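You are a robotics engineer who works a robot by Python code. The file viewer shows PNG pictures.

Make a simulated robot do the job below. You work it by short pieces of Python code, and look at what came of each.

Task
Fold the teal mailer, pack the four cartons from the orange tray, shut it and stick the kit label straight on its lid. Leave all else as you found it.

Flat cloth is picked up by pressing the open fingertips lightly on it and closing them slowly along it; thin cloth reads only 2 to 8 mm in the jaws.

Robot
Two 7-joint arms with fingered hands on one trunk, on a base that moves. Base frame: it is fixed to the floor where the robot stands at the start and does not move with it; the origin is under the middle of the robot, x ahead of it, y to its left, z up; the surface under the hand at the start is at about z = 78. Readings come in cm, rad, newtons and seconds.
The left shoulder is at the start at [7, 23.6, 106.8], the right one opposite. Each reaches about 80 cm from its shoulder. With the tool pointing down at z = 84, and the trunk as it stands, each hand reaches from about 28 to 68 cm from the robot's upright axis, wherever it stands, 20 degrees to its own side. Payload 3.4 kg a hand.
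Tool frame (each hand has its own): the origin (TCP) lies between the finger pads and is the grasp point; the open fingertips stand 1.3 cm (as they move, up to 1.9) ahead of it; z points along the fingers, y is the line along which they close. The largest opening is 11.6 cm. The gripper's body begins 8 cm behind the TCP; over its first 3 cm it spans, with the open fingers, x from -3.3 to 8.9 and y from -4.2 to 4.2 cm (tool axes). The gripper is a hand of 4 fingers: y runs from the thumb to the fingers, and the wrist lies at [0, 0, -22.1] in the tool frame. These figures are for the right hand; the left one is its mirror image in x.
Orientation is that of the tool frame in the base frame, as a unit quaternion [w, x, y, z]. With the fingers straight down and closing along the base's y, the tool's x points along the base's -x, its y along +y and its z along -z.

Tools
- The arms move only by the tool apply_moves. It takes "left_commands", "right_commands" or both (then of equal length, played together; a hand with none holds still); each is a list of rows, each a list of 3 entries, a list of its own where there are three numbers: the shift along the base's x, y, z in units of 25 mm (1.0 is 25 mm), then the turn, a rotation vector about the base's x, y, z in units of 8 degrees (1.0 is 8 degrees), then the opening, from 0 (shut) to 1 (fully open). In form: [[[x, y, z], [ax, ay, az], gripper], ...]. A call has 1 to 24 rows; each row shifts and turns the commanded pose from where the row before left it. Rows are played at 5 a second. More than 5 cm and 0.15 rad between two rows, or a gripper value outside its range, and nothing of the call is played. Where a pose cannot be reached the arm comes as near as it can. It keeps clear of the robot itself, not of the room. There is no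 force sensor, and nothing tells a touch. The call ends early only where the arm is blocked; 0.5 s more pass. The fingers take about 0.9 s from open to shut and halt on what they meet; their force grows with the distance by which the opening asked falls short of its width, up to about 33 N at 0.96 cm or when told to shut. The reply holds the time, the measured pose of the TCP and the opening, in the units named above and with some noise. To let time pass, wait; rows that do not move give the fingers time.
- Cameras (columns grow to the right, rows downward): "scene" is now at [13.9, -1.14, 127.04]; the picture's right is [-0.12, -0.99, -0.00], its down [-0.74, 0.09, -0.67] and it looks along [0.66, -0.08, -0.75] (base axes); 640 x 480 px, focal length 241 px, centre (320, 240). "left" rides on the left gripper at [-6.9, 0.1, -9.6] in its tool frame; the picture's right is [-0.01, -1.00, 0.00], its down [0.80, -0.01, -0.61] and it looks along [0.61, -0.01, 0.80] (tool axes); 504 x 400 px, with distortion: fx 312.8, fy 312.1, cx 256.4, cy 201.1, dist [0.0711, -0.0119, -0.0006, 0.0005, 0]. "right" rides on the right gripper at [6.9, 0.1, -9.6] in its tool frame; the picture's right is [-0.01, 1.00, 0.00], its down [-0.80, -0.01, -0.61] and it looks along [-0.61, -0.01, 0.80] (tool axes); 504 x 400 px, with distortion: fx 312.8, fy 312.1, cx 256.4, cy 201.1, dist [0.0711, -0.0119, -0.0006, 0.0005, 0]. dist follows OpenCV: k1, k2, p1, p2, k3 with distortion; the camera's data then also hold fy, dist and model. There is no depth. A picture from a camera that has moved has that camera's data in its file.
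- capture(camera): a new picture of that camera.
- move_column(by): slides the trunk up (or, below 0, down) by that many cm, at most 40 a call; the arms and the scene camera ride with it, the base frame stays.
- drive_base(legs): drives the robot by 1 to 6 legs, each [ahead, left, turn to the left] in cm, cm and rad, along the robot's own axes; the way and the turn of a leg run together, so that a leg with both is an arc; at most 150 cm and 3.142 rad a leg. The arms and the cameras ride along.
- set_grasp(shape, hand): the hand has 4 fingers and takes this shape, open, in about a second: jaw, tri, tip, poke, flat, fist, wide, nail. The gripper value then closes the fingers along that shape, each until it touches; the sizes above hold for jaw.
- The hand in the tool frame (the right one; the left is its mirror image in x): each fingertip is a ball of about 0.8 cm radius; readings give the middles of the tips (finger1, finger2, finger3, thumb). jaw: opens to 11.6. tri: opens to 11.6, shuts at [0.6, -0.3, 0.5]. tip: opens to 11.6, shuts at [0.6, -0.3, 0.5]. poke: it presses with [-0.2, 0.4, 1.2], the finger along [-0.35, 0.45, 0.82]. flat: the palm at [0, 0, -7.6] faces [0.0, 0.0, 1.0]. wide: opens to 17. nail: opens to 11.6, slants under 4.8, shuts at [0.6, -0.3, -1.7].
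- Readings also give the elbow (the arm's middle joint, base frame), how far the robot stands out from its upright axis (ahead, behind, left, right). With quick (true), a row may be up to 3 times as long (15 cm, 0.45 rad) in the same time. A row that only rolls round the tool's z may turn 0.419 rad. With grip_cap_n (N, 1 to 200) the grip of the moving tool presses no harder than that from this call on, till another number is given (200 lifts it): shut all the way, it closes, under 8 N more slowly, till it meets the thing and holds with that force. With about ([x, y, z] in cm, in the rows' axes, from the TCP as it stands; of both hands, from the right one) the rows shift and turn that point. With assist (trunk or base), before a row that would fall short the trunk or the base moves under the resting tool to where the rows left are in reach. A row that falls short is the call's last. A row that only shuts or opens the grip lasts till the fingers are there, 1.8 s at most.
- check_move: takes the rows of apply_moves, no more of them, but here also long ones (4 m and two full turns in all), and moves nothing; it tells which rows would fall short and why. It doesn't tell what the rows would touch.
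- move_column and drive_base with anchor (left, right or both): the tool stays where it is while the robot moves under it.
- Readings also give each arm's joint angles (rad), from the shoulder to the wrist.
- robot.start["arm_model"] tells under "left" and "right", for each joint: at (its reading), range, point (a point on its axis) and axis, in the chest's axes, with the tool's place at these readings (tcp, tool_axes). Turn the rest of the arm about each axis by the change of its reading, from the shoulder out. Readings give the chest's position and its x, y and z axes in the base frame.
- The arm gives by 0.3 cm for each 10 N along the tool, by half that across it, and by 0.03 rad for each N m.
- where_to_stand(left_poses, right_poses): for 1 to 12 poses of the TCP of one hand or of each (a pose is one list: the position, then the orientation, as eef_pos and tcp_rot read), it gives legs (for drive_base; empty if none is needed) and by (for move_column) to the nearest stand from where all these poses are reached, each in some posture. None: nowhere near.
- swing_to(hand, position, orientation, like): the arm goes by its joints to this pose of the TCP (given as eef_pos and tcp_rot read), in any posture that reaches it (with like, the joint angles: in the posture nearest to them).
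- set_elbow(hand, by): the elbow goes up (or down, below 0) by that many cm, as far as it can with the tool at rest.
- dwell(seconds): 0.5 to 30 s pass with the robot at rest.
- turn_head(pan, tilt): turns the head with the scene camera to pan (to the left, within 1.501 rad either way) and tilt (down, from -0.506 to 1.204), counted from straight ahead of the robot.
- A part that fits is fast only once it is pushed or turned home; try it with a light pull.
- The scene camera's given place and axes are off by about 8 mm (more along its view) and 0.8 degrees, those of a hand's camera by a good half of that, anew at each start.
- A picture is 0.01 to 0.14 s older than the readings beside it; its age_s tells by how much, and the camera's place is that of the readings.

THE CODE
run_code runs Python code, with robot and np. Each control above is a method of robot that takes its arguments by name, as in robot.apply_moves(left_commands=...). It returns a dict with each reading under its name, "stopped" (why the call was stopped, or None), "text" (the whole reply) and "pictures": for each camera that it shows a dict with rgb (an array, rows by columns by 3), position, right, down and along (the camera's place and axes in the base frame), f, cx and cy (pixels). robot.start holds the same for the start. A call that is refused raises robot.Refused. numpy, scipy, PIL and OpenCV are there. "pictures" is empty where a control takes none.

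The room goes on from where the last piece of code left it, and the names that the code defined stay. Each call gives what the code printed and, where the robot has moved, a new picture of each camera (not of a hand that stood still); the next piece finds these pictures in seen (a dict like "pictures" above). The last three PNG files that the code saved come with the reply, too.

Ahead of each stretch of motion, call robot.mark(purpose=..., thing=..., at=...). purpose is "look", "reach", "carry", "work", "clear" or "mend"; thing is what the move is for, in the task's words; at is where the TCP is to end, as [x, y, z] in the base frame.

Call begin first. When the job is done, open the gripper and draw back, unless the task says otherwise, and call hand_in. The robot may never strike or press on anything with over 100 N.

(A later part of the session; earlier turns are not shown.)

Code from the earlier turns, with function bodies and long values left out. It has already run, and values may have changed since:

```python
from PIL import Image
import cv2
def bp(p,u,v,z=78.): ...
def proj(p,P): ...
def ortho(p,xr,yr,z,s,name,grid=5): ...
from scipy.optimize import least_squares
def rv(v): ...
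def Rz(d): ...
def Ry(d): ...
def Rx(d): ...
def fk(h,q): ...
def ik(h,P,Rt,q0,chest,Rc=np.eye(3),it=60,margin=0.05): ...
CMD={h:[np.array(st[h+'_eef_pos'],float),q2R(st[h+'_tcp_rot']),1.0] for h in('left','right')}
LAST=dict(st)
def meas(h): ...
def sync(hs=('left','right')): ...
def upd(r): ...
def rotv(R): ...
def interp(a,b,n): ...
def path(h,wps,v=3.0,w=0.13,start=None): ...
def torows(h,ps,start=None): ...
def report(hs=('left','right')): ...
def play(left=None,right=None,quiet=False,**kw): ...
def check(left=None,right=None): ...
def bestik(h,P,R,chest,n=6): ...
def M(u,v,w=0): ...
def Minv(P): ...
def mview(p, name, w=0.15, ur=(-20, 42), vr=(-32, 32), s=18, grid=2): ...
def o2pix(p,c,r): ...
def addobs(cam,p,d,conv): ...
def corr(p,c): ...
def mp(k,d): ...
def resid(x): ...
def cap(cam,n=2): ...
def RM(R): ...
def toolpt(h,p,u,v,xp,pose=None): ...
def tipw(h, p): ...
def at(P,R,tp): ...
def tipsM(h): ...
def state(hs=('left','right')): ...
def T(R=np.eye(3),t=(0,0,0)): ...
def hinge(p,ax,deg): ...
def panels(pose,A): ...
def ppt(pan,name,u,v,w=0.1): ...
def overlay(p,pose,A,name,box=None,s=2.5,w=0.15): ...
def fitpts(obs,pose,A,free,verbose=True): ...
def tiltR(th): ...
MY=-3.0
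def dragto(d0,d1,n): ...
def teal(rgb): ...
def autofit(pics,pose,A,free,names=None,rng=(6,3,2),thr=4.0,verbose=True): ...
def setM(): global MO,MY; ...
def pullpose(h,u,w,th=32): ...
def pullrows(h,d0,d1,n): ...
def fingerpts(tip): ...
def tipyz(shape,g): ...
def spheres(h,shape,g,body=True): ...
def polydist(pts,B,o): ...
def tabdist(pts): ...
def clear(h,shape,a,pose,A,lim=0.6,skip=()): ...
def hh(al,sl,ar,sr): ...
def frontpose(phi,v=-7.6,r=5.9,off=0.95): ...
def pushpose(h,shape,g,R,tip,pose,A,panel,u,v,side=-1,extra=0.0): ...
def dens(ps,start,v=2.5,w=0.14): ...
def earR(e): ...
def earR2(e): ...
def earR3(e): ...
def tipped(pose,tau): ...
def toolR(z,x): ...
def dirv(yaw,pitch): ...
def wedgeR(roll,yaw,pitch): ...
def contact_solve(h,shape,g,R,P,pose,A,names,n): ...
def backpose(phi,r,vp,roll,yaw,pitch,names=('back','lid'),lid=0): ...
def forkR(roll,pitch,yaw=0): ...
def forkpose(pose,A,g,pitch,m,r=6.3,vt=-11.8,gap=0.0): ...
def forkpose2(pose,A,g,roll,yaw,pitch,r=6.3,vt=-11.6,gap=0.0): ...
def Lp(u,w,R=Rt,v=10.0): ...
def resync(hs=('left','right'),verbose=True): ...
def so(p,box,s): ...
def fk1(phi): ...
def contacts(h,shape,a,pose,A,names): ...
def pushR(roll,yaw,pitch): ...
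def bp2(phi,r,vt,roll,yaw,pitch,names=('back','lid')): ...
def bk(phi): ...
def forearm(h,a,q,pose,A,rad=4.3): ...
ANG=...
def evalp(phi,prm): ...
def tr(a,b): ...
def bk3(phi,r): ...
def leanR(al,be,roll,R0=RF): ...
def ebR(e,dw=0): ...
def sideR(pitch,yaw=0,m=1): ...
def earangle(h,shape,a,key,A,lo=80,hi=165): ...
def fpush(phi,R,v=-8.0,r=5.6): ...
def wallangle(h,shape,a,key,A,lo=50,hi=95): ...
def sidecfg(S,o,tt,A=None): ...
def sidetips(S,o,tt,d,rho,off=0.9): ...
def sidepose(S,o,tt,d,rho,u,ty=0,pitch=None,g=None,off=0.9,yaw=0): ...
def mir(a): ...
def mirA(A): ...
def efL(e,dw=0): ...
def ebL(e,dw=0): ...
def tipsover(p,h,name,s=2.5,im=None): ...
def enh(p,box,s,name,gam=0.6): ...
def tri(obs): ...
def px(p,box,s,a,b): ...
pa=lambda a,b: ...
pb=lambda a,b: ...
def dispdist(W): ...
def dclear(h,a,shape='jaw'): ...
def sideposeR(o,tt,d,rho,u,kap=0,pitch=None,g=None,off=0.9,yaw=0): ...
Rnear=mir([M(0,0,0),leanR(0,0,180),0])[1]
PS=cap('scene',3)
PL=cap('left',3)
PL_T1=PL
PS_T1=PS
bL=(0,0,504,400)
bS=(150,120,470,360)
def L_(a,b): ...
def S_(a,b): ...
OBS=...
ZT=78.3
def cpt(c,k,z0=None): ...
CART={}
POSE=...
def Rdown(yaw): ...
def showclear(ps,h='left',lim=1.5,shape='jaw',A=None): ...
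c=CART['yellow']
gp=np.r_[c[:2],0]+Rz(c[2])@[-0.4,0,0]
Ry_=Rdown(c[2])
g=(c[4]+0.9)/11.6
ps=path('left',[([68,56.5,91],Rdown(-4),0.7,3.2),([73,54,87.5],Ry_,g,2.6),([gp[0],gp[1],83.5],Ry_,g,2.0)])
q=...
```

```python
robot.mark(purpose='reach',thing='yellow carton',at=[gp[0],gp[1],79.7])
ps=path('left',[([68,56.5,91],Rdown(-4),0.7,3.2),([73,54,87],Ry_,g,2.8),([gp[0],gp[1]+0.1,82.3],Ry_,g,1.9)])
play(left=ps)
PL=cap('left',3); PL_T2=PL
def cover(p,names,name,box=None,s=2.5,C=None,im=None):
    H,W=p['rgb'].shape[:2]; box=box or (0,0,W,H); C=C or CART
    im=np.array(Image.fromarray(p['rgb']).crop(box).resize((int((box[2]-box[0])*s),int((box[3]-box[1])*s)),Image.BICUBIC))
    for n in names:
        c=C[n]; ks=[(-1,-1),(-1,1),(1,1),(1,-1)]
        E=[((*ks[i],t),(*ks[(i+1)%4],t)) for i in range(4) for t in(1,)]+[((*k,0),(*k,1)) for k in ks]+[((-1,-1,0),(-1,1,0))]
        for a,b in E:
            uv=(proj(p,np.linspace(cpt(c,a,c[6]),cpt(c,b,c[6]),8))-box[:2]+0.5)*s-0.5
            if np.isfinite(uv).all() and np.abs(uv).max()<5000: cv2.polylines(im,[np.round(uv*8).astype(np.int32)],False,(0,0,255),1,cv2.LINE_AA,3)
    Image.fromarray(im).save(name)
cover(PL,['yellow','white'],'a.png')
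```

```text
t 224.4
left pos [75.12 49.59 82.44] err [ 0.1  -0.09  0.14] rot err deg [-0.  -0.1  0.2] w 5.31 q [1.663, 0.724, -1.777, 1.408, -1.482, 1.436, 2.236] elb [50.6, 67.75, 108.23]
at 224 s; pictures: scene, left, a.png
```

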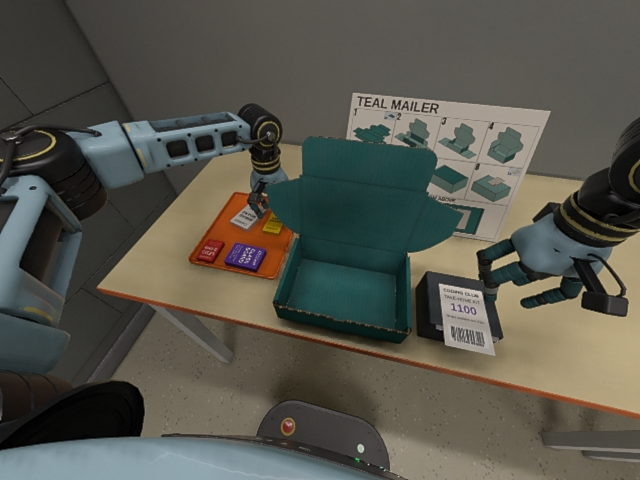

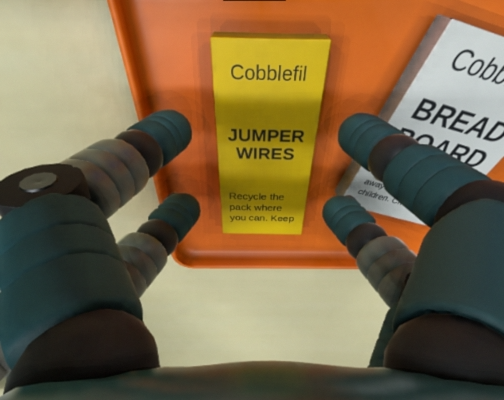

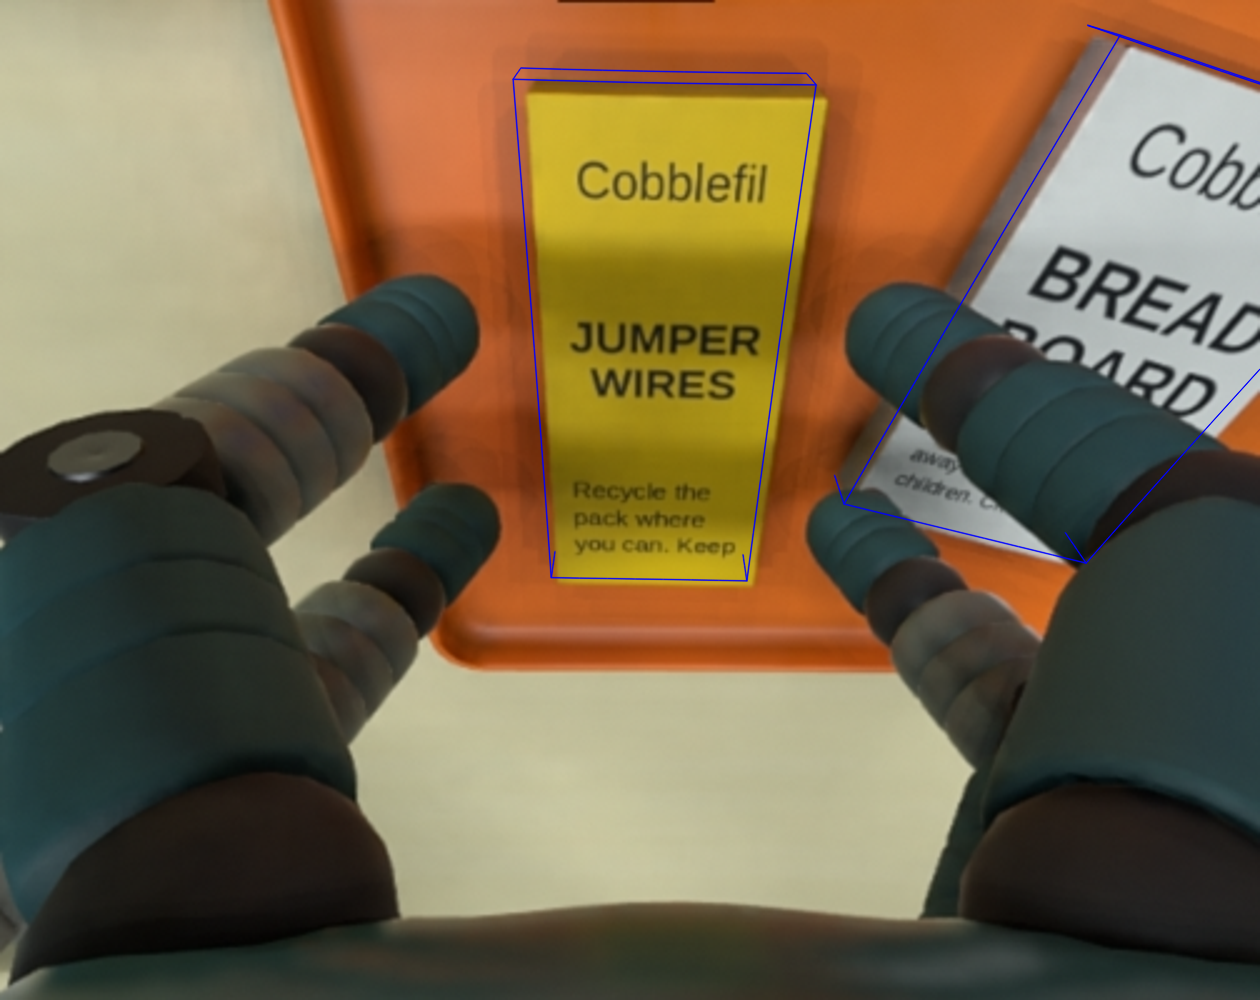

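```python
def L2_(a,b): return px(PL_T2,bL,2.5,a,b)
ob=OBS['yellow'][:6]+[((-1,-1,1),L2_(527,93)),((-1,1,1),L2_(827,99)),((1,1,1),L2_(753,586)),((1,-1,1),L2_(555,583)),((-1,-1,0),L2_(534,81)),((-1,1,0),L2_(817,86))]
def f(z): return np.concatenate([(proj(o[0],cpt(z,k,z[6])+(0 if o[0] is PL_T2 else np.r_[z[7:9],0]))[0]-o[1:]) for k,o in ob]+[[(z[6]-ZT)*1],z[7:9]*3])
s=least_squares(f,np.r_[CART['yellow'],0,0]); print(s.x.round(2),np.abs(s.fun).max().round(2))
for _ in range(3):
    p=cap('left',1); print(np.round(p['position'],2))
print(np.round(PL_T2['position'],2), meas('left')[0], LAST['left_fingertips'])
print([bp(*L2_(a,b),79.3).round(2) for a,b in [(1130,47),(868,470)]])
```

```text
[75.63 49.71 -5.04 10.08  4.51  0.93 78.3  -0.18 -0.18] 0.95
[68.15 49.85 92.44]
[68.15 49.85 92.44]
[68.15 49.85 92.44]
[68.15 49.85 92.44] [75.12 49.59 82.44] [[-1.9, 3.45, 0.45], [1.92, 3.51, 0.43], [1.95, -3.44, 0.46], [-1.88, -3.53, 0.54]]
[array([70.5 , 56.56, 79.3 ]), array([77.64, 53.77, 79.3 ])]
at 224 s; pictures: none, as the robot has not moved
```

```python
CART['yellow']=s.x[:7].copy()
robot.mark(purpose='reach',thing='yellow carton',at=[75.1,49.75,79.65])
ps=path('left',[([75.0,49.78,80.6],Rdown(-5),0.45,1.2),([75.0,49.78,79.58],None,0.45,0.6)])
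play(left=ps)
a=CMD['left']; play(left=[[a[0],a[1],0.25]],grip_cap_n=10)
print(LAST['left_fingertips'])
robot.mark(purpose='carry',thing='yellow carton',at=M(0,-4.3,1.6).tolist())
play(left=path('left',[([75.0,49.9,81.0],None,None,0.8),([74.5,50.6,82.6],None,None,1.8)]))
PL=cap('left',2); enh(PL,(0,0,504,400),2,'a.png',0.8); print(LAST['left_fingertips'])
```

```text
t 225.7
left pos [74.91 49.73 79.85] err [-0.09 -0.05  0.27] rot err deg [-0.  -0.1 -0. ] w 5.18 q [1.639, 0.719, -1.826, 1.4, -1.485, 1.37, 2.222] elb [50.58, 67.76, 107.85]
t 226.6
left pos [74.92 49.73 79.85] err [-0.08 -0.05  0.27] rot err deg [-0.  -0.2 -0. ] w 4.1 q [1.639, 0.721, -1.826, 1.4, -1.487, 1.37, 2.222] elb [50.58, 67.76, 107.85]
[[-1.9, 2.81, 0.39], [1.88, 2.8, 0.48], [1.93, -2.81, 0.49], [-1.95, -2.8, 0.35]]
t 228.0
left pos [74.51 50.62 82.63] err [0.01 0.02 0.03] rot err deg [-0.  -0.1 -0. ] w 4.1 q [1.689, 0.764, -1.803, 1.445, -1.468, 1.429, 2.22] elb [49.81, 68.61, 108.66]
[[-1.9, 2.81, 0.39], [1.88, 2.8, 0.48], [1.93, -2.81, 0.49], [-1.95, -2.8, 0.35]]
at 228 s; pictures: scene, left, a.png
```

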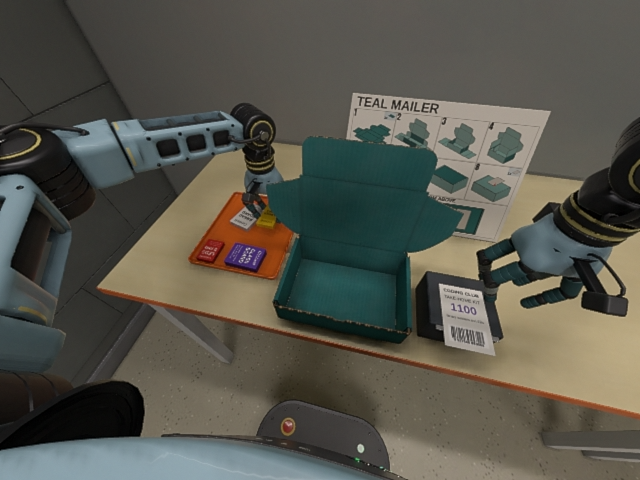

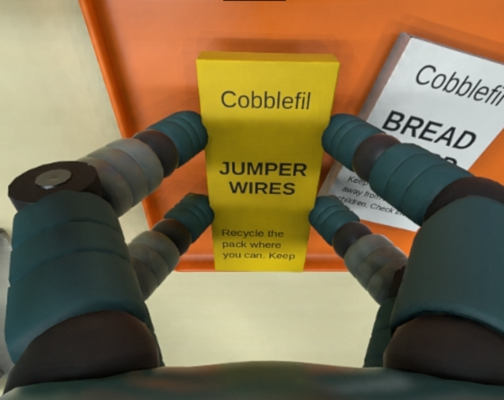

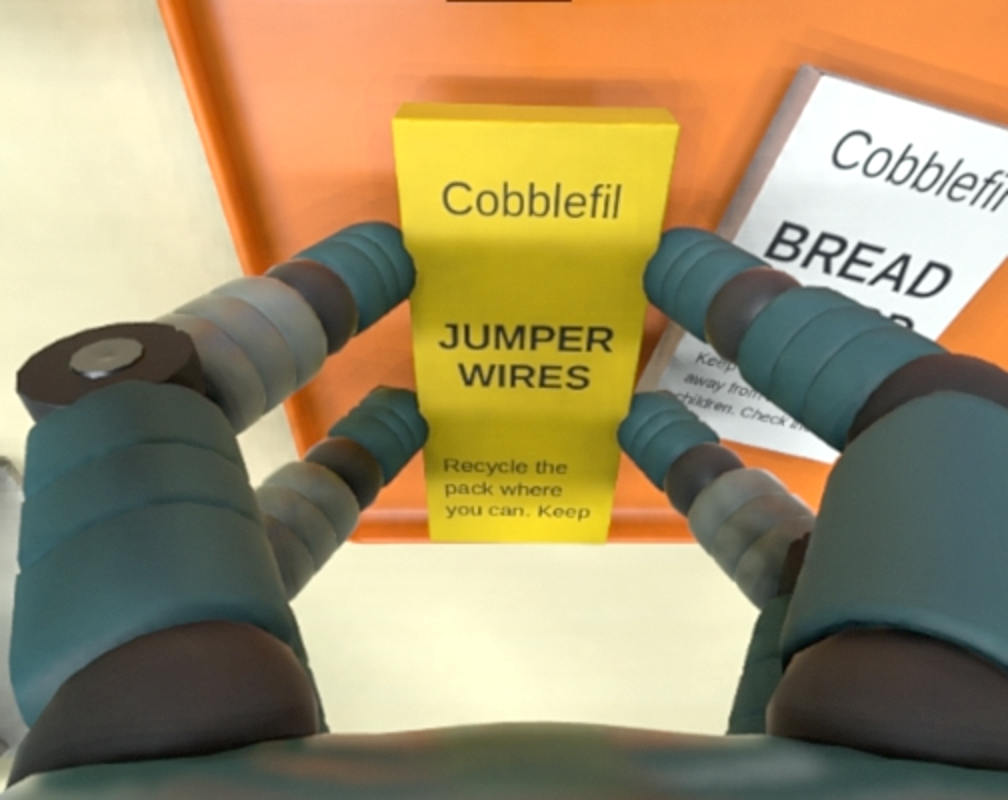

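```python
from scipy.interpolate import PchipInterpolator
def flow(h,wps,v=3.6,w=0.14,v0=1.5,v1=0.6,acc=0.9,start=None):
    "smooth path through poses [pos,R,grip] with a speed ramp; returns row poses"
    P=[list(start or CMD[h])]
    for wp in wps: P.append([np.array(wp[0],float) if wp[0] is not None else P[-1][0], wp[1] if wp[1] is not None else P[-1][1], wp[2] if wp[2] is not None else P[-1][2]])
    d=[max(np.linalg.norm(b[0]-a[0]),np.linalg.norm(rotv(b[1]@a[1].T))*v/w,1e-3) for a,b in zip(P[:-1],P[1:])]; s=np.r_[0,np.cumsum(d)]
    fp=PchipInterpolator(s,[p[0] for p in P]); S=np.linspace(0,s[-1],800)
    def pose(t):
        i=min(np.searchsorted(s,t,'right')-1,len(P)-2); k=(t-s[i])/(s[i+1]-s[i]); a,b=P[i],P[i+1]
        return [fp(t),rv(rotv(b[1]@a[1].T)*k)@a[1],a[2]+(b[2]-a[2])*k]
    X=fp(S); dl=np.linalg.norm(np.diff(X,axis=0),axis=1); L=np.r_[0,np.cumsum(dl)]
    ang=np.r_[0,np.cumsum([np.linalg.norm(rotv(b[1]@a[1].T)) for a,b in zip(P[:-1],P[1:])])]; da=np.diff(np.interp(S,s,ang))
    Lm=(L[1:]+L[:-1])/2; vv=np.minimum(v,np.minimum(np.sqrt(v0**2+2*acc*Lm),np.sqrt(v1**2+2*acc*(L[-1]-Lm))))
    T_=np.r_[0,np.cumsum(np.maximum(np.maximum(dl/vv,da/w),1e-6))]; n=int(np.ceil(T_[-1]))
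    return [pose(t) for t in np.interp(np.linspace(0,T_[-1],n+1)[1:],T_,S)]
def minclear(ps,h='left',shape='jaw',A=None,lim=3,skip=()):
    out={}
    for i,q in enumerate(ps):
        for k,v in clear(h,shape,q,POSE,A or ANG,lim,skip).items():
            if k not in out or v[0]<out[k][0]: out[k]=(v[0],v[1],i)
    return out
def cartclear(ps,c,off):
    "held carton (dims c[3:6]) with centre-bottom at tool offset off"
    pts=np.array([[sx*c[3]/2,sy*c[4]/2,-t*c[5]] for sx in(-1,-.5,0,.5,1) for sy in(-1,0,1) for t in(0,1)])+off; out={}; pan=panels(POSE,ANG)
    for i,q in enumerate(ps):
        W=q[0]+pts@q[1].T
        for k,v in pan.items():
            if k[:4] in('slot','base'): continue
            d=polydist(W,*v).min()
            if d<2.5 and(k not in out or d<out[k][0]): out[k]=(round(float(d),1),i)
    return out
Rb=Rdown(MY)
ps=flow('left',[([71.5,55,87],None,None),([64,55.5,90],Rb,None),([57,49,91.5],None,None),(M(-0.5,4,13),None,None),(M(-0.3,-3.6,10),None,None),(M(-0.3,-4.3,5),None,None),(M(-0.3,-4.3,1.8),None,None)],v=3.8)
print(len(ps),minclear(ps),cartclear(ps,CART['yellow'],[0.7,0,1.55])); check(left=ps)
print('hh',min(hh(a,'jaw',CMD['right'],'jaw')[0] for a in ps))
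q=LAST['left_joint angles']
for a in ps: q,e,d=forearm('left',a,q,POSE,ANG); print(e,d,end='; ')
```

```text
18 {'dL': (2.64, 'f++_5', 4), 'sR': (1.44, 'f++_5', 15), 'iR': (1.24, 'f++_5', 17), 'efR': (1.9, 'f-+_5', 16), 'ebR': (1.93, 'f++_5', 16), 'oR': (2.07, 'f++_5', 17), 'base': (0.29, 'f++_0', 17), 'table': (0.48, 'f++_0', 17), 'front': (2.73, 'cam', 17)} {'back': (2.2, 17)}
left 18 rows: every row is in reach
left fingertips at the last pose, as now bent (base frame): [[53.5, 22.8, 79.5], [57.3, 22.6, 79.4], [57.6, 28.2, 79.4], [53.8, 28.4, 79.5]]
hh 8.8
0.0 7.4; 0.0 9.1; 0.0 10.5; 0.0 11.4; 0.0 12.7; 0.0 13.0; 0.0 12.3; 0.0 11.0; 0.0 9.5; 0.0 8.6; 0.0 8.3; 0.0 8.2; 0.0 7.8; 0.0 7.1; 0.0 6.6; 0.0 6.4; 0.0 6.2; 0.0 6.1;
at 228 s; pictures: scene
```

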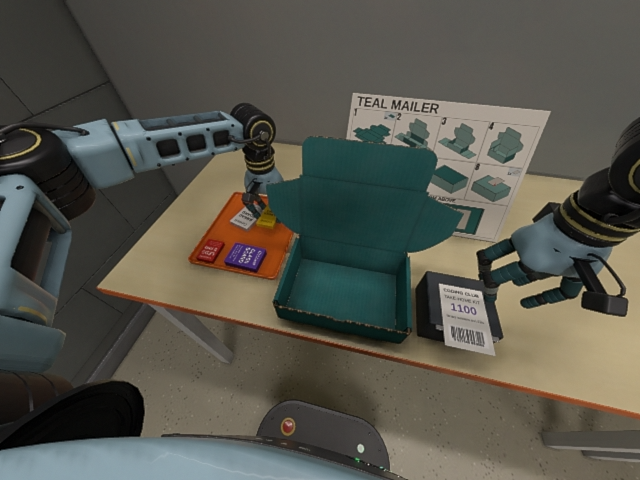

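```python
play(left=ps)
PL=cap('left',2); overlay(PL,POSE,ANG,'a.png',None,2); print(Minv(meas('left')[0]))
```

```text
t 233.0
left pos [55.85 25.34 79.82] err [ 0.21 -0.19 -0.01] rot err deg [0.  0.  0.2] w 4.09 q [2.126, 0.016, -2.224, 1.813, -1.052, 0.899, 3.012] elb [51.09, 50.16, 120.02]
[-0.078 -4.474  1.79 ]
at 233 s; pictures: scene, left, a.png
```

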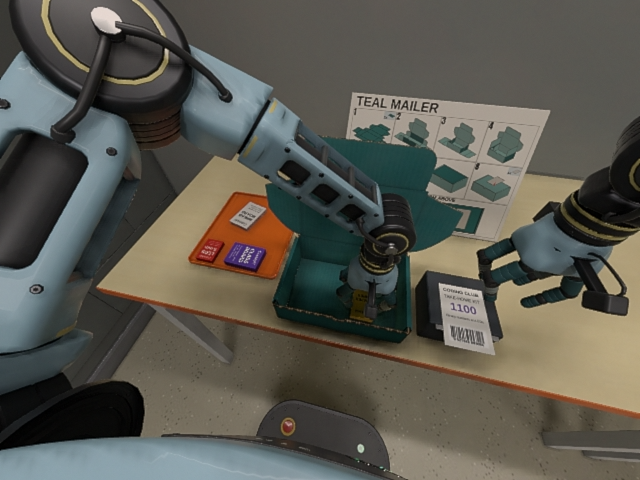

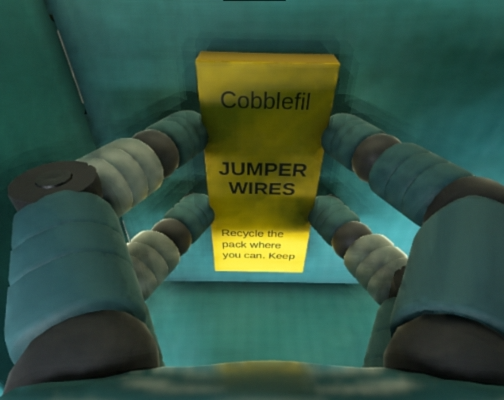

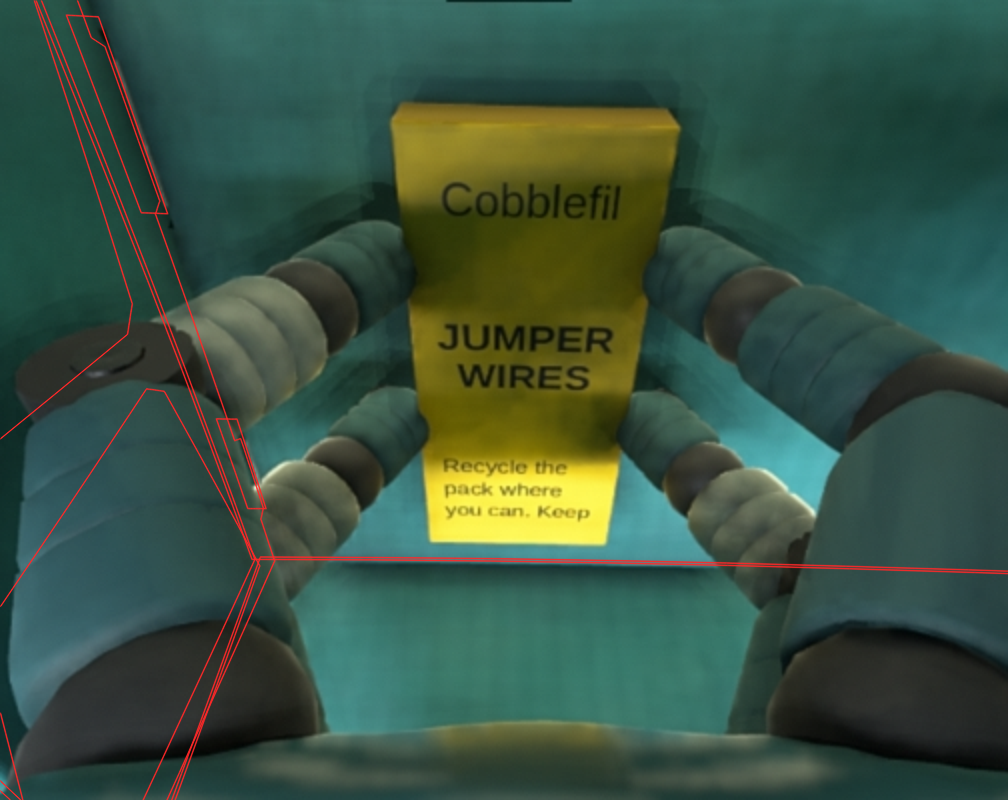

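```python
robot.mark(purpose='clear',thing='yellow carton',at=M(-0.3,-4.0,10).tolist())
a=CMD['left']; play(left=[[a[0],a[1],0.45]],quiet=True)
c=CART['white']; Rw=Rdown(c[2]); gw=(c[4]+0.9)/11.6; gp=c[:2]+[0.18,0.18]
ps=flow('left',[(M(-0.3,-4.2,6),None,None),(M(-0.5,-1,11),None,None),(M(-0.5,8,13.5),None,None),([58,50,91.5],None,None),([65,56,89.5],Rdown(-12),gw),([72.5,57.7,86],Rw,None),([gp[0],gp[1],82.3],None,None)],v=4.0,v1=1.0)
print(len(ps),minclear(ps))
play(left=ps[:3],quiet=True) if False else None
robot.mark(purpose='reach',thing='white carton',at=[gp[0],gp[1],79.7])
play(left=ps)
PL=cap('left',3); PL_T3=PL; cover(PL,['white'],'a.png')
```

```text
16 {'base': (2.22, 'f++_0', 0), 'efR': (1.53, 'f-+_5', 0), 'ebR': (1.62, 'f++_5', 0), 'oR': (1.61, 'f++_5', 0), 'sR': (0.87, 'f++_5', 0), 'iR': (0.86, 'f++_5', 0), 'table': (2.41, 'f++_0', 0), 'dL': (2.23, 'f++_5', 10)}
t 238.0
left pos [75.32 57.63 82.22] err [-0.2  -0.04 -0.08] rot err deg [ 0.2 -0.  -0. ] w 6.4 q [1.887, 0.82, -2.124, 1.381, -1.295, 1.307, 1.754] elb [48.1, 70.36, 111.58]
at 238 s; pictures: scene, left, a.png
```

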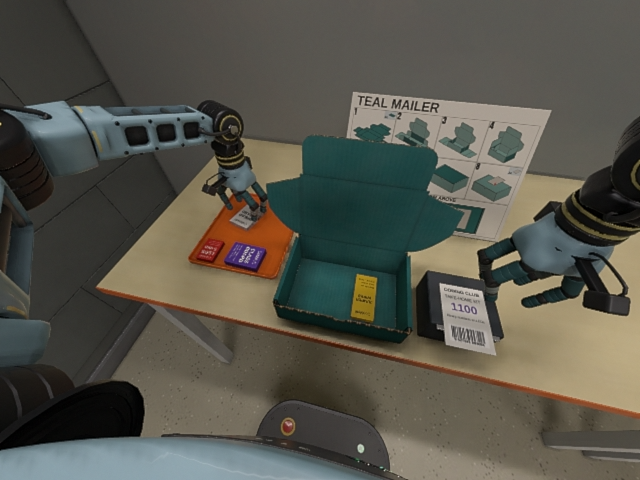

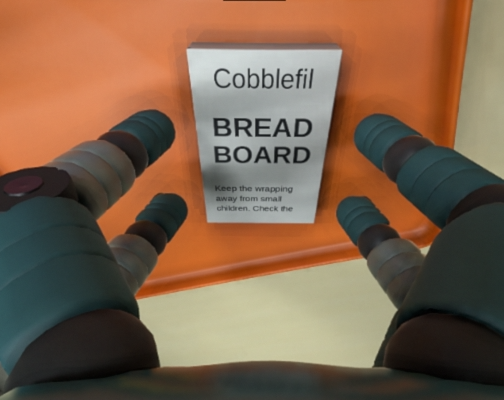

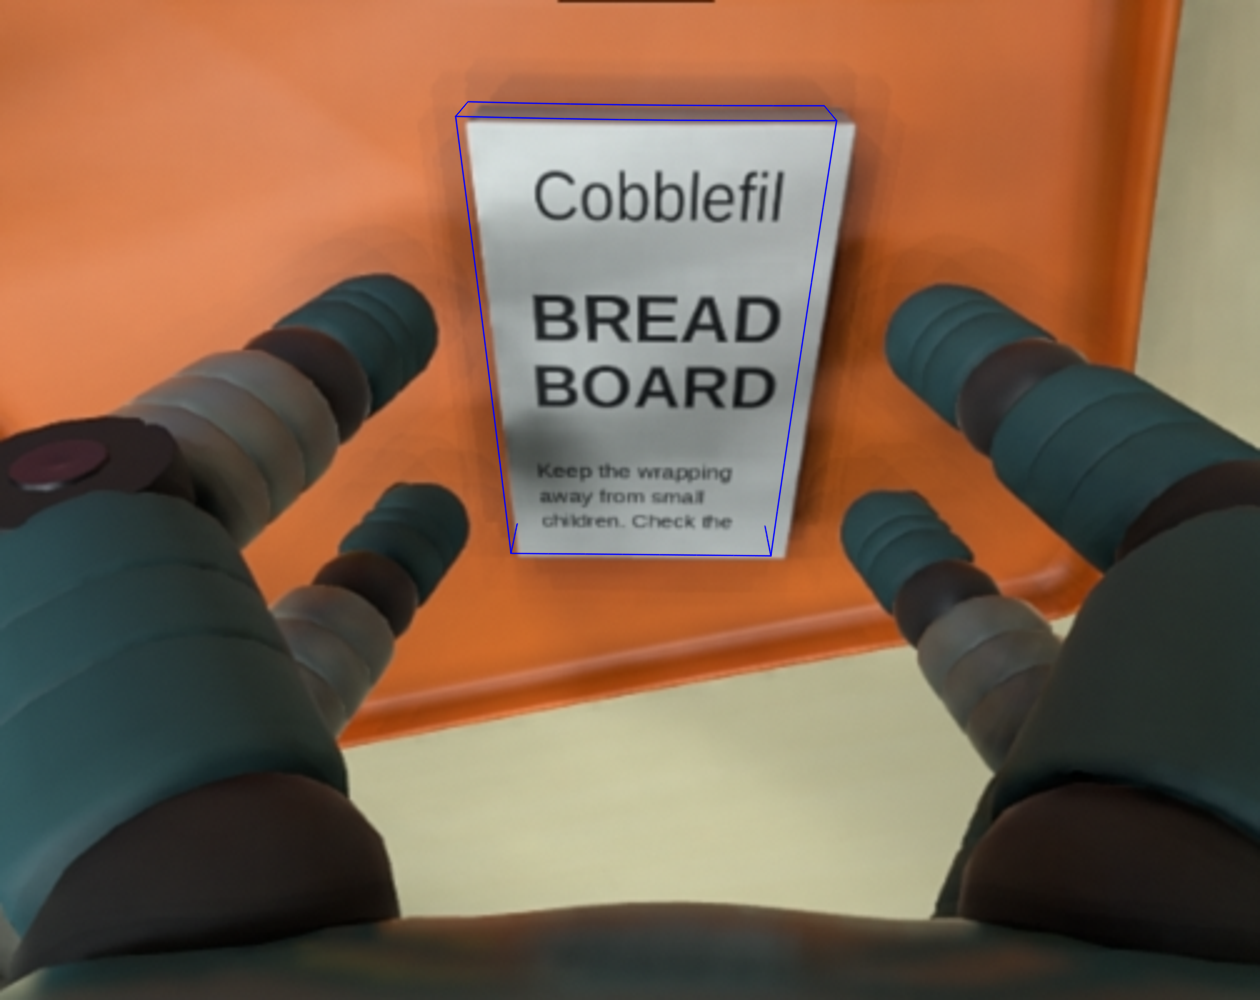

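```python
ps=path('left',[([75.5,57.72,80.6],None,None,1.2),([75.5,57.72,79.6],None,None,0.6)])
play(left=ps)
a=CMD['left']; play(left=[[a[0],a[1],0.35]])
zg=meas('left')[0][2]; print(LAST['left_fingertips'])
assert 5.0<LAST['left_gripper_width']<5.9
wrel=zg-78.3+0.25
robot.mark(purpose='carry',thing='white carton',at=M(0.3,4.0,wrel).tolist())
ps=flow('left',[([75.3,57.7,82],None,None),([71,57.5,87],Rdown(-14),None),([63.5,55.5,90],Rb,None),([57.5,49,91.5],None,None),(M(0,8,12.5),None,None),(M(0.3,4.2,9),None,None),(M(0.3,4.0,5),None,None),(M(0.3,4.0,wrel),None,None)],v=3.8,v0=0.7)
mc=minclear(ps); print(len(ps),mc,cartclear(ps,CART['white'],[0.1,0,zg-78.3]))
assert all(v[0]>0.35 for k,v in mc.items() if k not in('base','table'))
play(left=ps)
PL=cap('left',2); overlay(PL,POSE,ANG,'a.png',None,2); print(Minv(meas('left')[0]))
```

```text
t 239.7
left pos [75.51 57.67 79.86] err [ 0.01 -0.05  0.26] rot err deg [ 0.1 -0.  -0. ] w 6.4 q [1.833, 0.81, -2.129, 1.36, -1.311, 1.257, 1.751] elb [48.88, 70.39, 110.41]
t 240.5
left pos [75.47 57.61 79.68] err [-0.03 -0.11  0.08] rot err deg [ 0.   0.  -0.1] w 5.27 q [1.833, 0.808, -2.128, 1.36, -1.307, 1.257, 1.749] elb [48.88, 70.39, 110.41]
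[[-1.97, 3.56, 0.5], [1.88, 3.53, 0.4], [1.84, -3.53, 0.34], [-1.99, -3.34, 0.39]]
17 {'table': (0.31, 'f++_0', 16), 'dL': (2.61, 'f++_5', 5), 'sL': (1.44, 'f--_5', 14), 'iL': (1.25, 'f--_5', 16), 'base': (0.12, 'f++_0', 16), 'efL': (1.93, 'f--_5', 15), 'ebL': (1.91, 'f+-_5', 16), 'oL': (2.08, 'f--_5', 16), 'front': (2.7, 'cam', 16)} {}
t 244.4
left pos [56.71 33.64 79.74] err [-0.   -0.14  0.08] rot err deg [ 0.1 -0.1  0.1] w 5.26 q [2.044, 0.375, -2.196, 2.018, -1.318, 1.012, 3.018] elb [51.71, 59.44, 117.41]
[0.307 3.861 1.71 ]
at 244 s; pictures: scene, left, a.png
```

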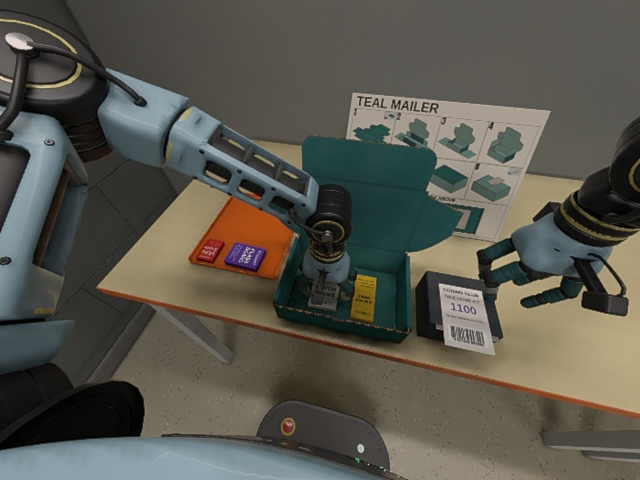

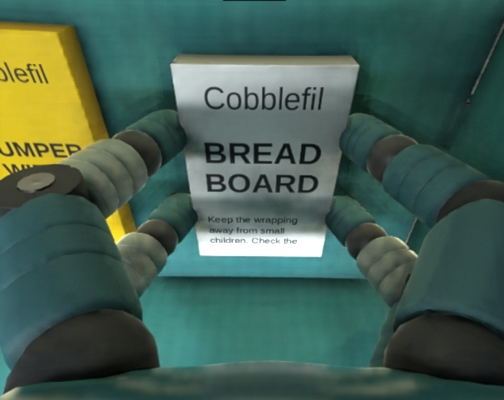

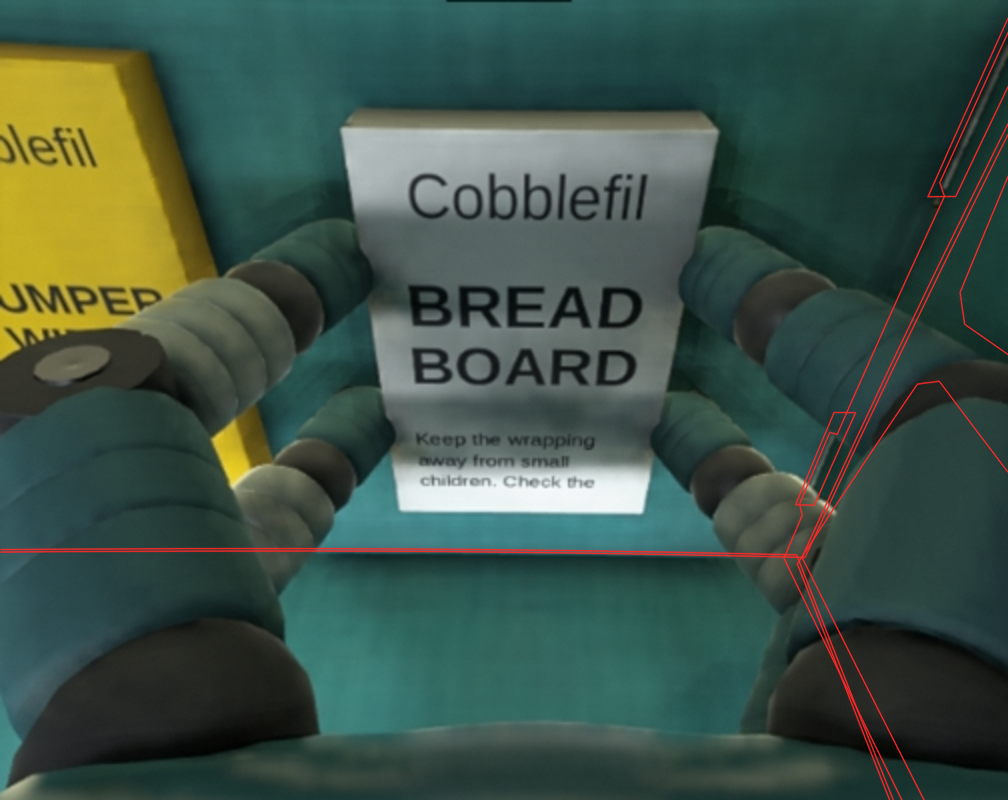

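```python
robot.mark(purpose='clear',thing='white carton',at=M(0,4.5,10).tolist())
a=CMD['left']; play(left=[[a[0],a[1],0.545]],quiet=True)
c=CART['red']; Rr=Rdown(c[2]); gr=(c[4]+1.0)/11.6; gp=c[:2]+[0.15,0.2]
ps=flow('left',[(M(0.3,4.0,6),None,None),(M(0,5.5,11),None,None),([57.5,46,91],None,None),([60.5,57.5,88],Rr,gr),([gp[0],gp[1],82.3],None,None)],v=4.0,v1=1.0)
mc=minclear(ps); print(len(ps),mc); assert all(v[0]>0.35 for k,v in mc.items() if k not in('base','table'))
robot.mark(purpose='reach',thing='red carton',at=[gp[0],gp[1],79.7])
play(left=ps)
PL=cap('left',3); PL_T4=PL; cover(PL,['red','purple'],'a.png')
```

```text
13 {'base': (1.97, 'f++_0', 0), 'efL': (1.67, 'f--_5', 0), 'ebL': (1.57, 'f+-_5', 0), 'oL': (1.7, 'f--_5', 0), 'sL': (0.96, 'f--_5', 0), 'iL': (0.94, 'f--_5', 0), 'table': (2.16, 'f++_0', 0)}
t 248.5
left pos [62.63 62.94 82.34] err [-0.01 -0.02  0.04] rot err deg [-0.  -0.1  0.3] w 5.13 q [2.079, 1.354, -2.196, 1.981, -1.527, 1.41, 2.178] elb [36.96, 78.98, 109.23]
at 249 s; pictures: scene, left, a.png
```

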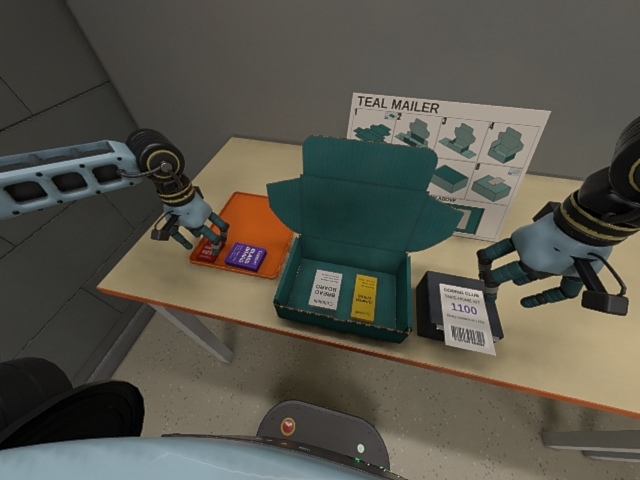

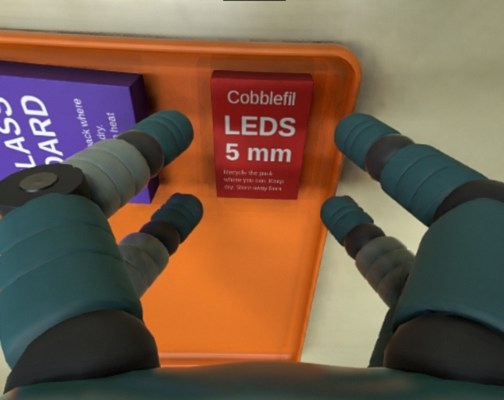

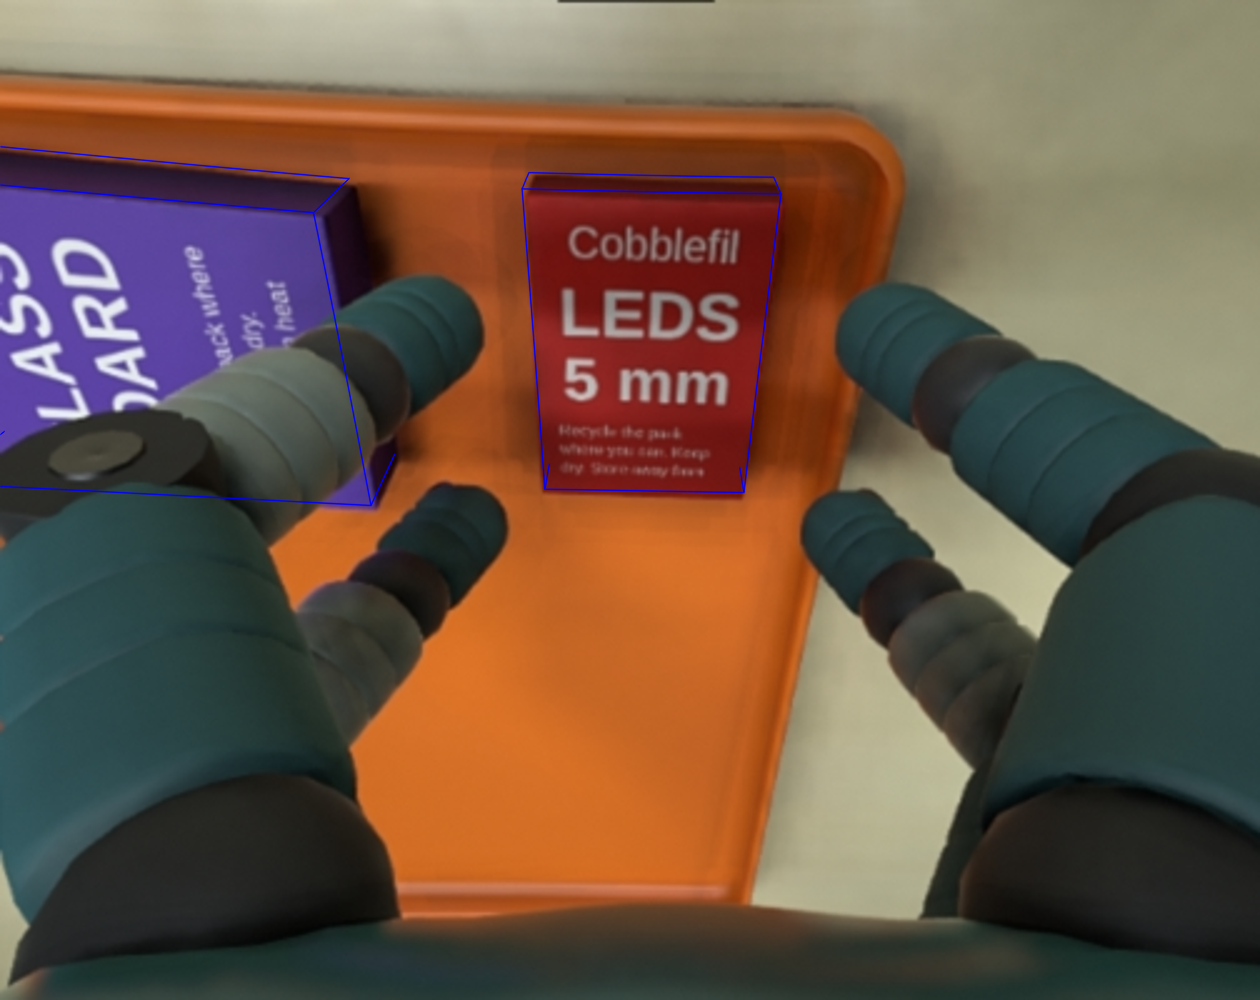

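```python
def L4_(a,b): return px(PL_T4,bL,2.5,a,b)
print(tri([L_(1026,124),L4_(885,130)]))
for z in(79.0,79.3,79.6):
    print(z,'T4 outer',[bp(*L4_(a,b),z).round(2)[:2] for a,b in[(899,220),(815,585),(752,890)]],'inner',[bp(*L4_(a,b),z).round(2)[:2] for a,b in[(872,220)]],
          'T1 outer',[bp(*L_(a,b),z).round(2)[:2] for a,b in[(1020,220),(960,400),(880,660)]])
print('carton left edge',[bp(*L4_(a,b),79.35).round(2)[:2] for a,b in[(783,196),(746,494)]],'right',[bp(*L4_(a,b),79.35).round(2)[:2] for a,b in[(524,192),(545,492)]])
print('purple',[bp(*L4_(a,b),80.2).round(2)[:2] for a,b in[(320,215),(376,508)]])
ortho(PL_T4,(56,68),(55,69),79.35,70,'a.png',1); enh(PL_T4,(280,20,400,160),8,'b.png',0.9)
```

```text
(array([58.951, 66.795, 78.466]), [[-0.1, 0.7], [0.1, -1.2]])
79.0 T4 outer [array([60.28, 67.11]), array([68.74, 66.48]), array([83.01, 65.52])] inner [array([60.25, 66.65])] T1 outer [array([61.49, 67.11]), array([67.81, 66.64]), array([81.79, 65.73])]
79.3 T4 outer [array([60.18, 67.02]), array([68.45, 66.4 ]), array([82.41, 65.47])] inner [array([60.15, 66.57])] T1 outer [array([61.39, 66.98]), array([67.63, 66.51]), array([81.44, 65.62])]
79.6 T4 outer [array([60.08, 66.93]), array([68.16, 66.33]), array([81.81, 65.41])] inner [array([60.05, 66.49])] T1 outer [array([61.28, 66.84]), array([67.45, 66.38]), array([81.1, 65.5])]
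carton left edge [array([59.67, 65.08]), array([65.71, 64.72])] right [array([59.43, 60.88]), array([65.48, 60.48])]
purple [array([59.43, 57.84]), array([65.12, 57.23])]
at 249 s; pictures: a.png, b.png
```

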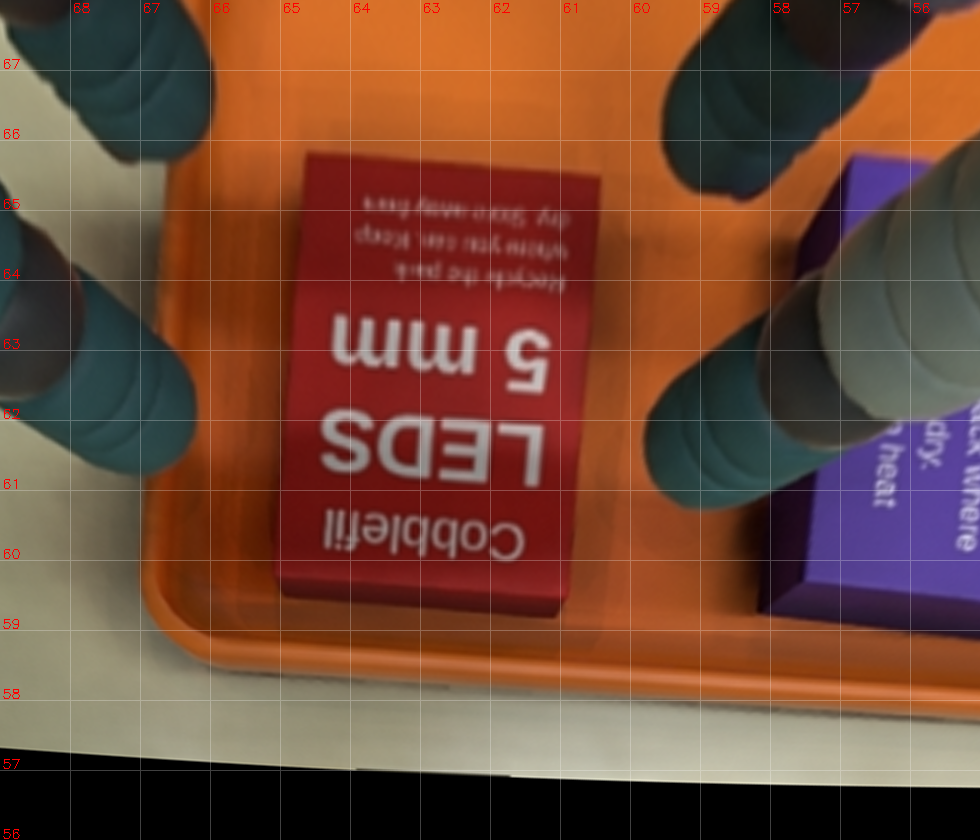

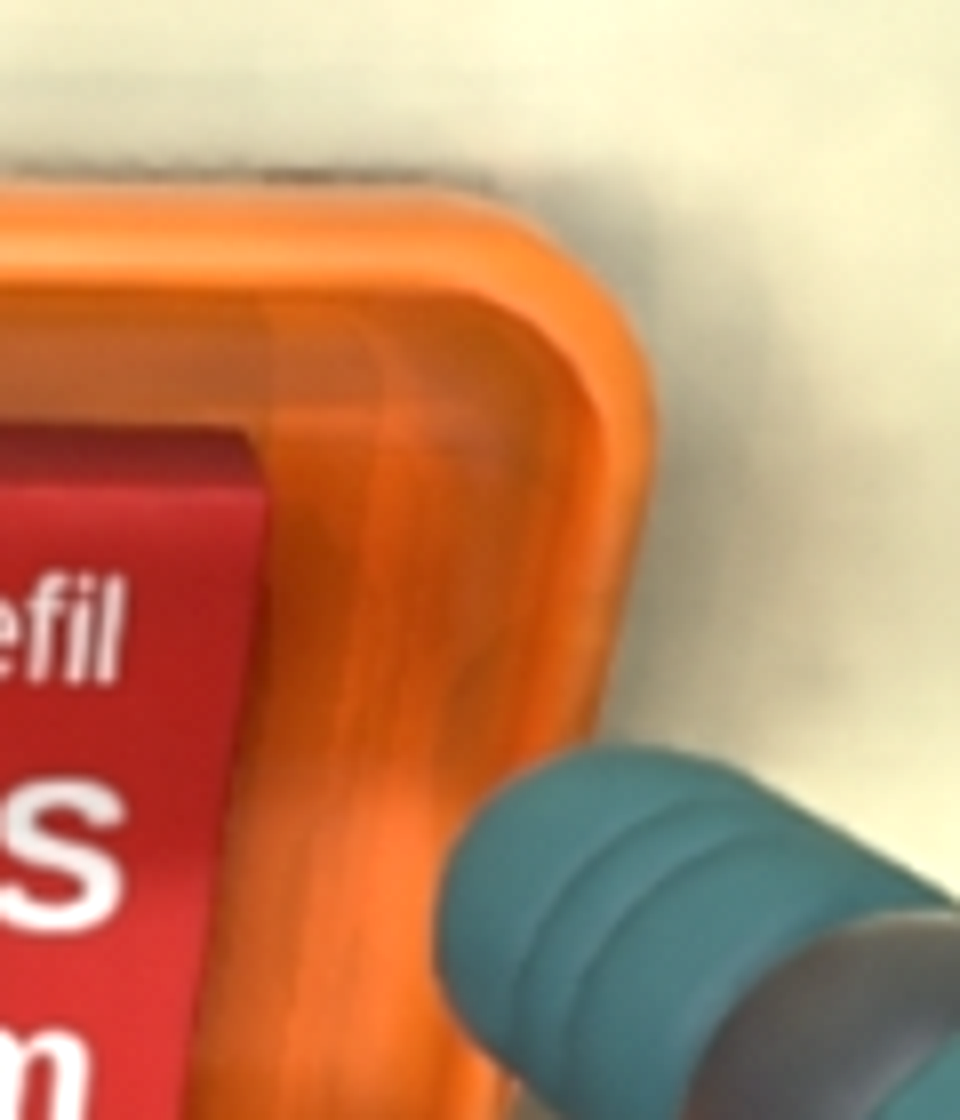

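```python
ps=path('left',[([62.6,62.58,81.0],None,0.405,1.4),([62.6,62.55,80.25],None,0.405,0.8),([62.58,62.25,79.62],None,0.405,0.4)])
play(left=ps); print(LAST['left_fingertips'])
a=CMD['left']; play(left=[[a[0],a[1],0.22]])
zg=meas('left')[0][2]; print(LAST['left_fingertips'])
PL=cap('left',2); enh(PL,(0,0,504,400),2,'a.png',0.8)
```

```text
t 249.7
left pos [62.58 62.39 79.72] err [0.   0.14 0.1 ] rot err deg [ 0.2 -0.1  0.3] w 4.67 q [2.014, 1.326, -2.215, 1.979, -1.564, 1.333, 2.208] elb [37.66, 78.67, 108.93]
[[-1.93, 3.11, 0.44], [1.95, 3.03, 0.45], [1.87, -3.1, 0.44], [-1.89, -3.2, 0.54]]
t 250.6
left pos [62.65 62.33 79.8 ] err [0.07 0.08 0.18] rot err deg [-0.  -0.2  0.3] w 3.87 q [2.012, 1.328, -2.215, 1.979, -1.562, 1.33, 2.206] elb [37.69, 78.87, 108.58]
[[-1.88, 2.56, 0.3], [1.9, 2.61, 0.45], [1.86, -2.61, 0.42], [-1.92, -2.58, 0.4]]
at 251 s; pictures: scene, left, a.png
```

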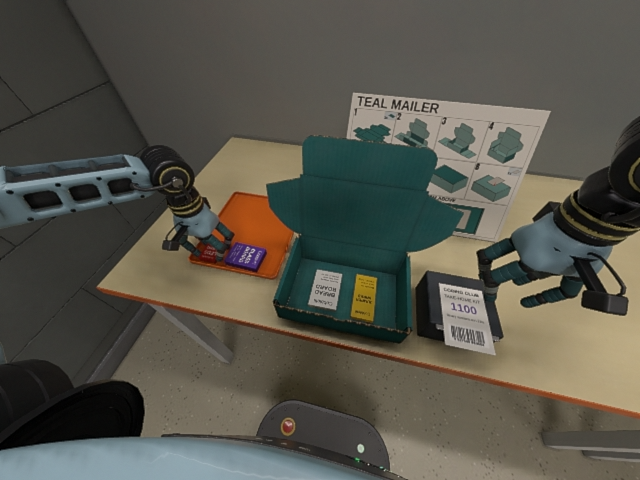

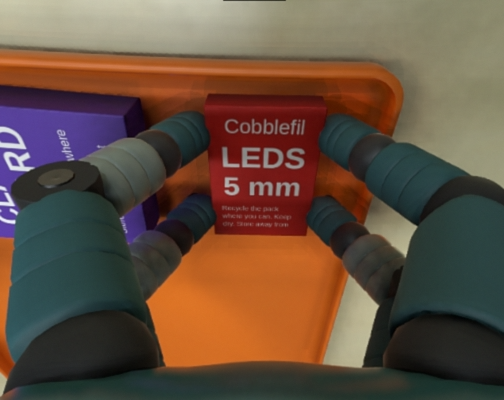

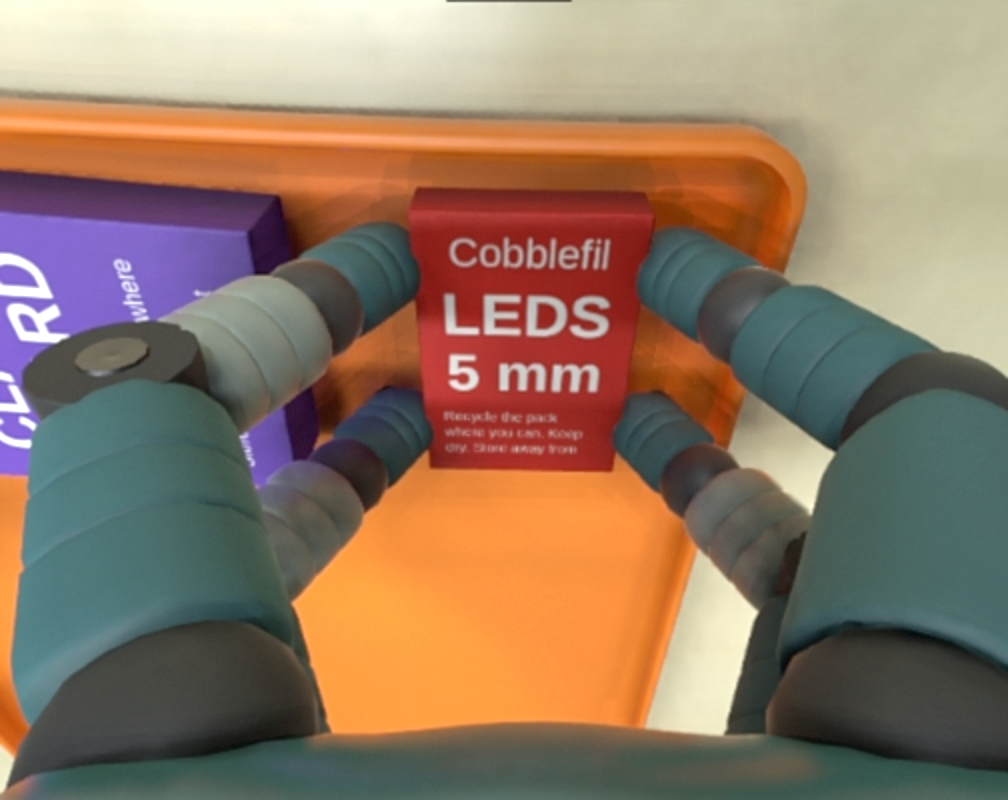

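```python
robot.mark(purpose='carry',thing='red carton',at=M(0.5,-4.4,2.6).tolist())
ps=flow('left',[([62.5,62.2,82.5],None,None),([60.5,57,88],Rb,None),([57.5,46,91],None,None),(M(0,4,12.5),None,None),(M(0.4,-3.6,10),None,None),(M(0.4,-4.3,6),None,None),(M(0.4,-4.3,2.62),None,None)],v=3.8,v0=0.7)
mc=minclear(ps); print(len(ps),mc,cartclear(ps,CART['red'],[0,0,1.47]))
assert all(v[0]>0.35 for k,v in mc.items() if k not in('base','table'))
play(left=ps)
PL=cap('left',2); overlay(PL,POSE,ANG,'a.png',None,2); print(Minv(meas('left')[0]))
```

```text
17 {'table': (1.3, 'f++_0', 16), 'efR': (2.02, 'f-+_5', 16), 'ebR': (2.0, 'f++_5', 16), 'oR': (2.19, 'f-+_5', 16), 'sR': (1.53, 'f++_5', 15), 'iR': (1.38, 'f-+_5', 16), 'base': (1.11, 'f++_0', 16)} {}
t 254.6
left pos [56.23 25.43 80.64] err [-0.11 -0.06 -0.01] rot err deg [ 0.1 -0.1  0.1] w 3.86 q [2.089, 0.058, -2.169, 1.798, -1.101, 0.97, 3.021] elb [51.49, 50.82, 118.96]
[ 0.296 -4.363  2.61 ]
at 255 s; pictures: scene, left, a.png
```

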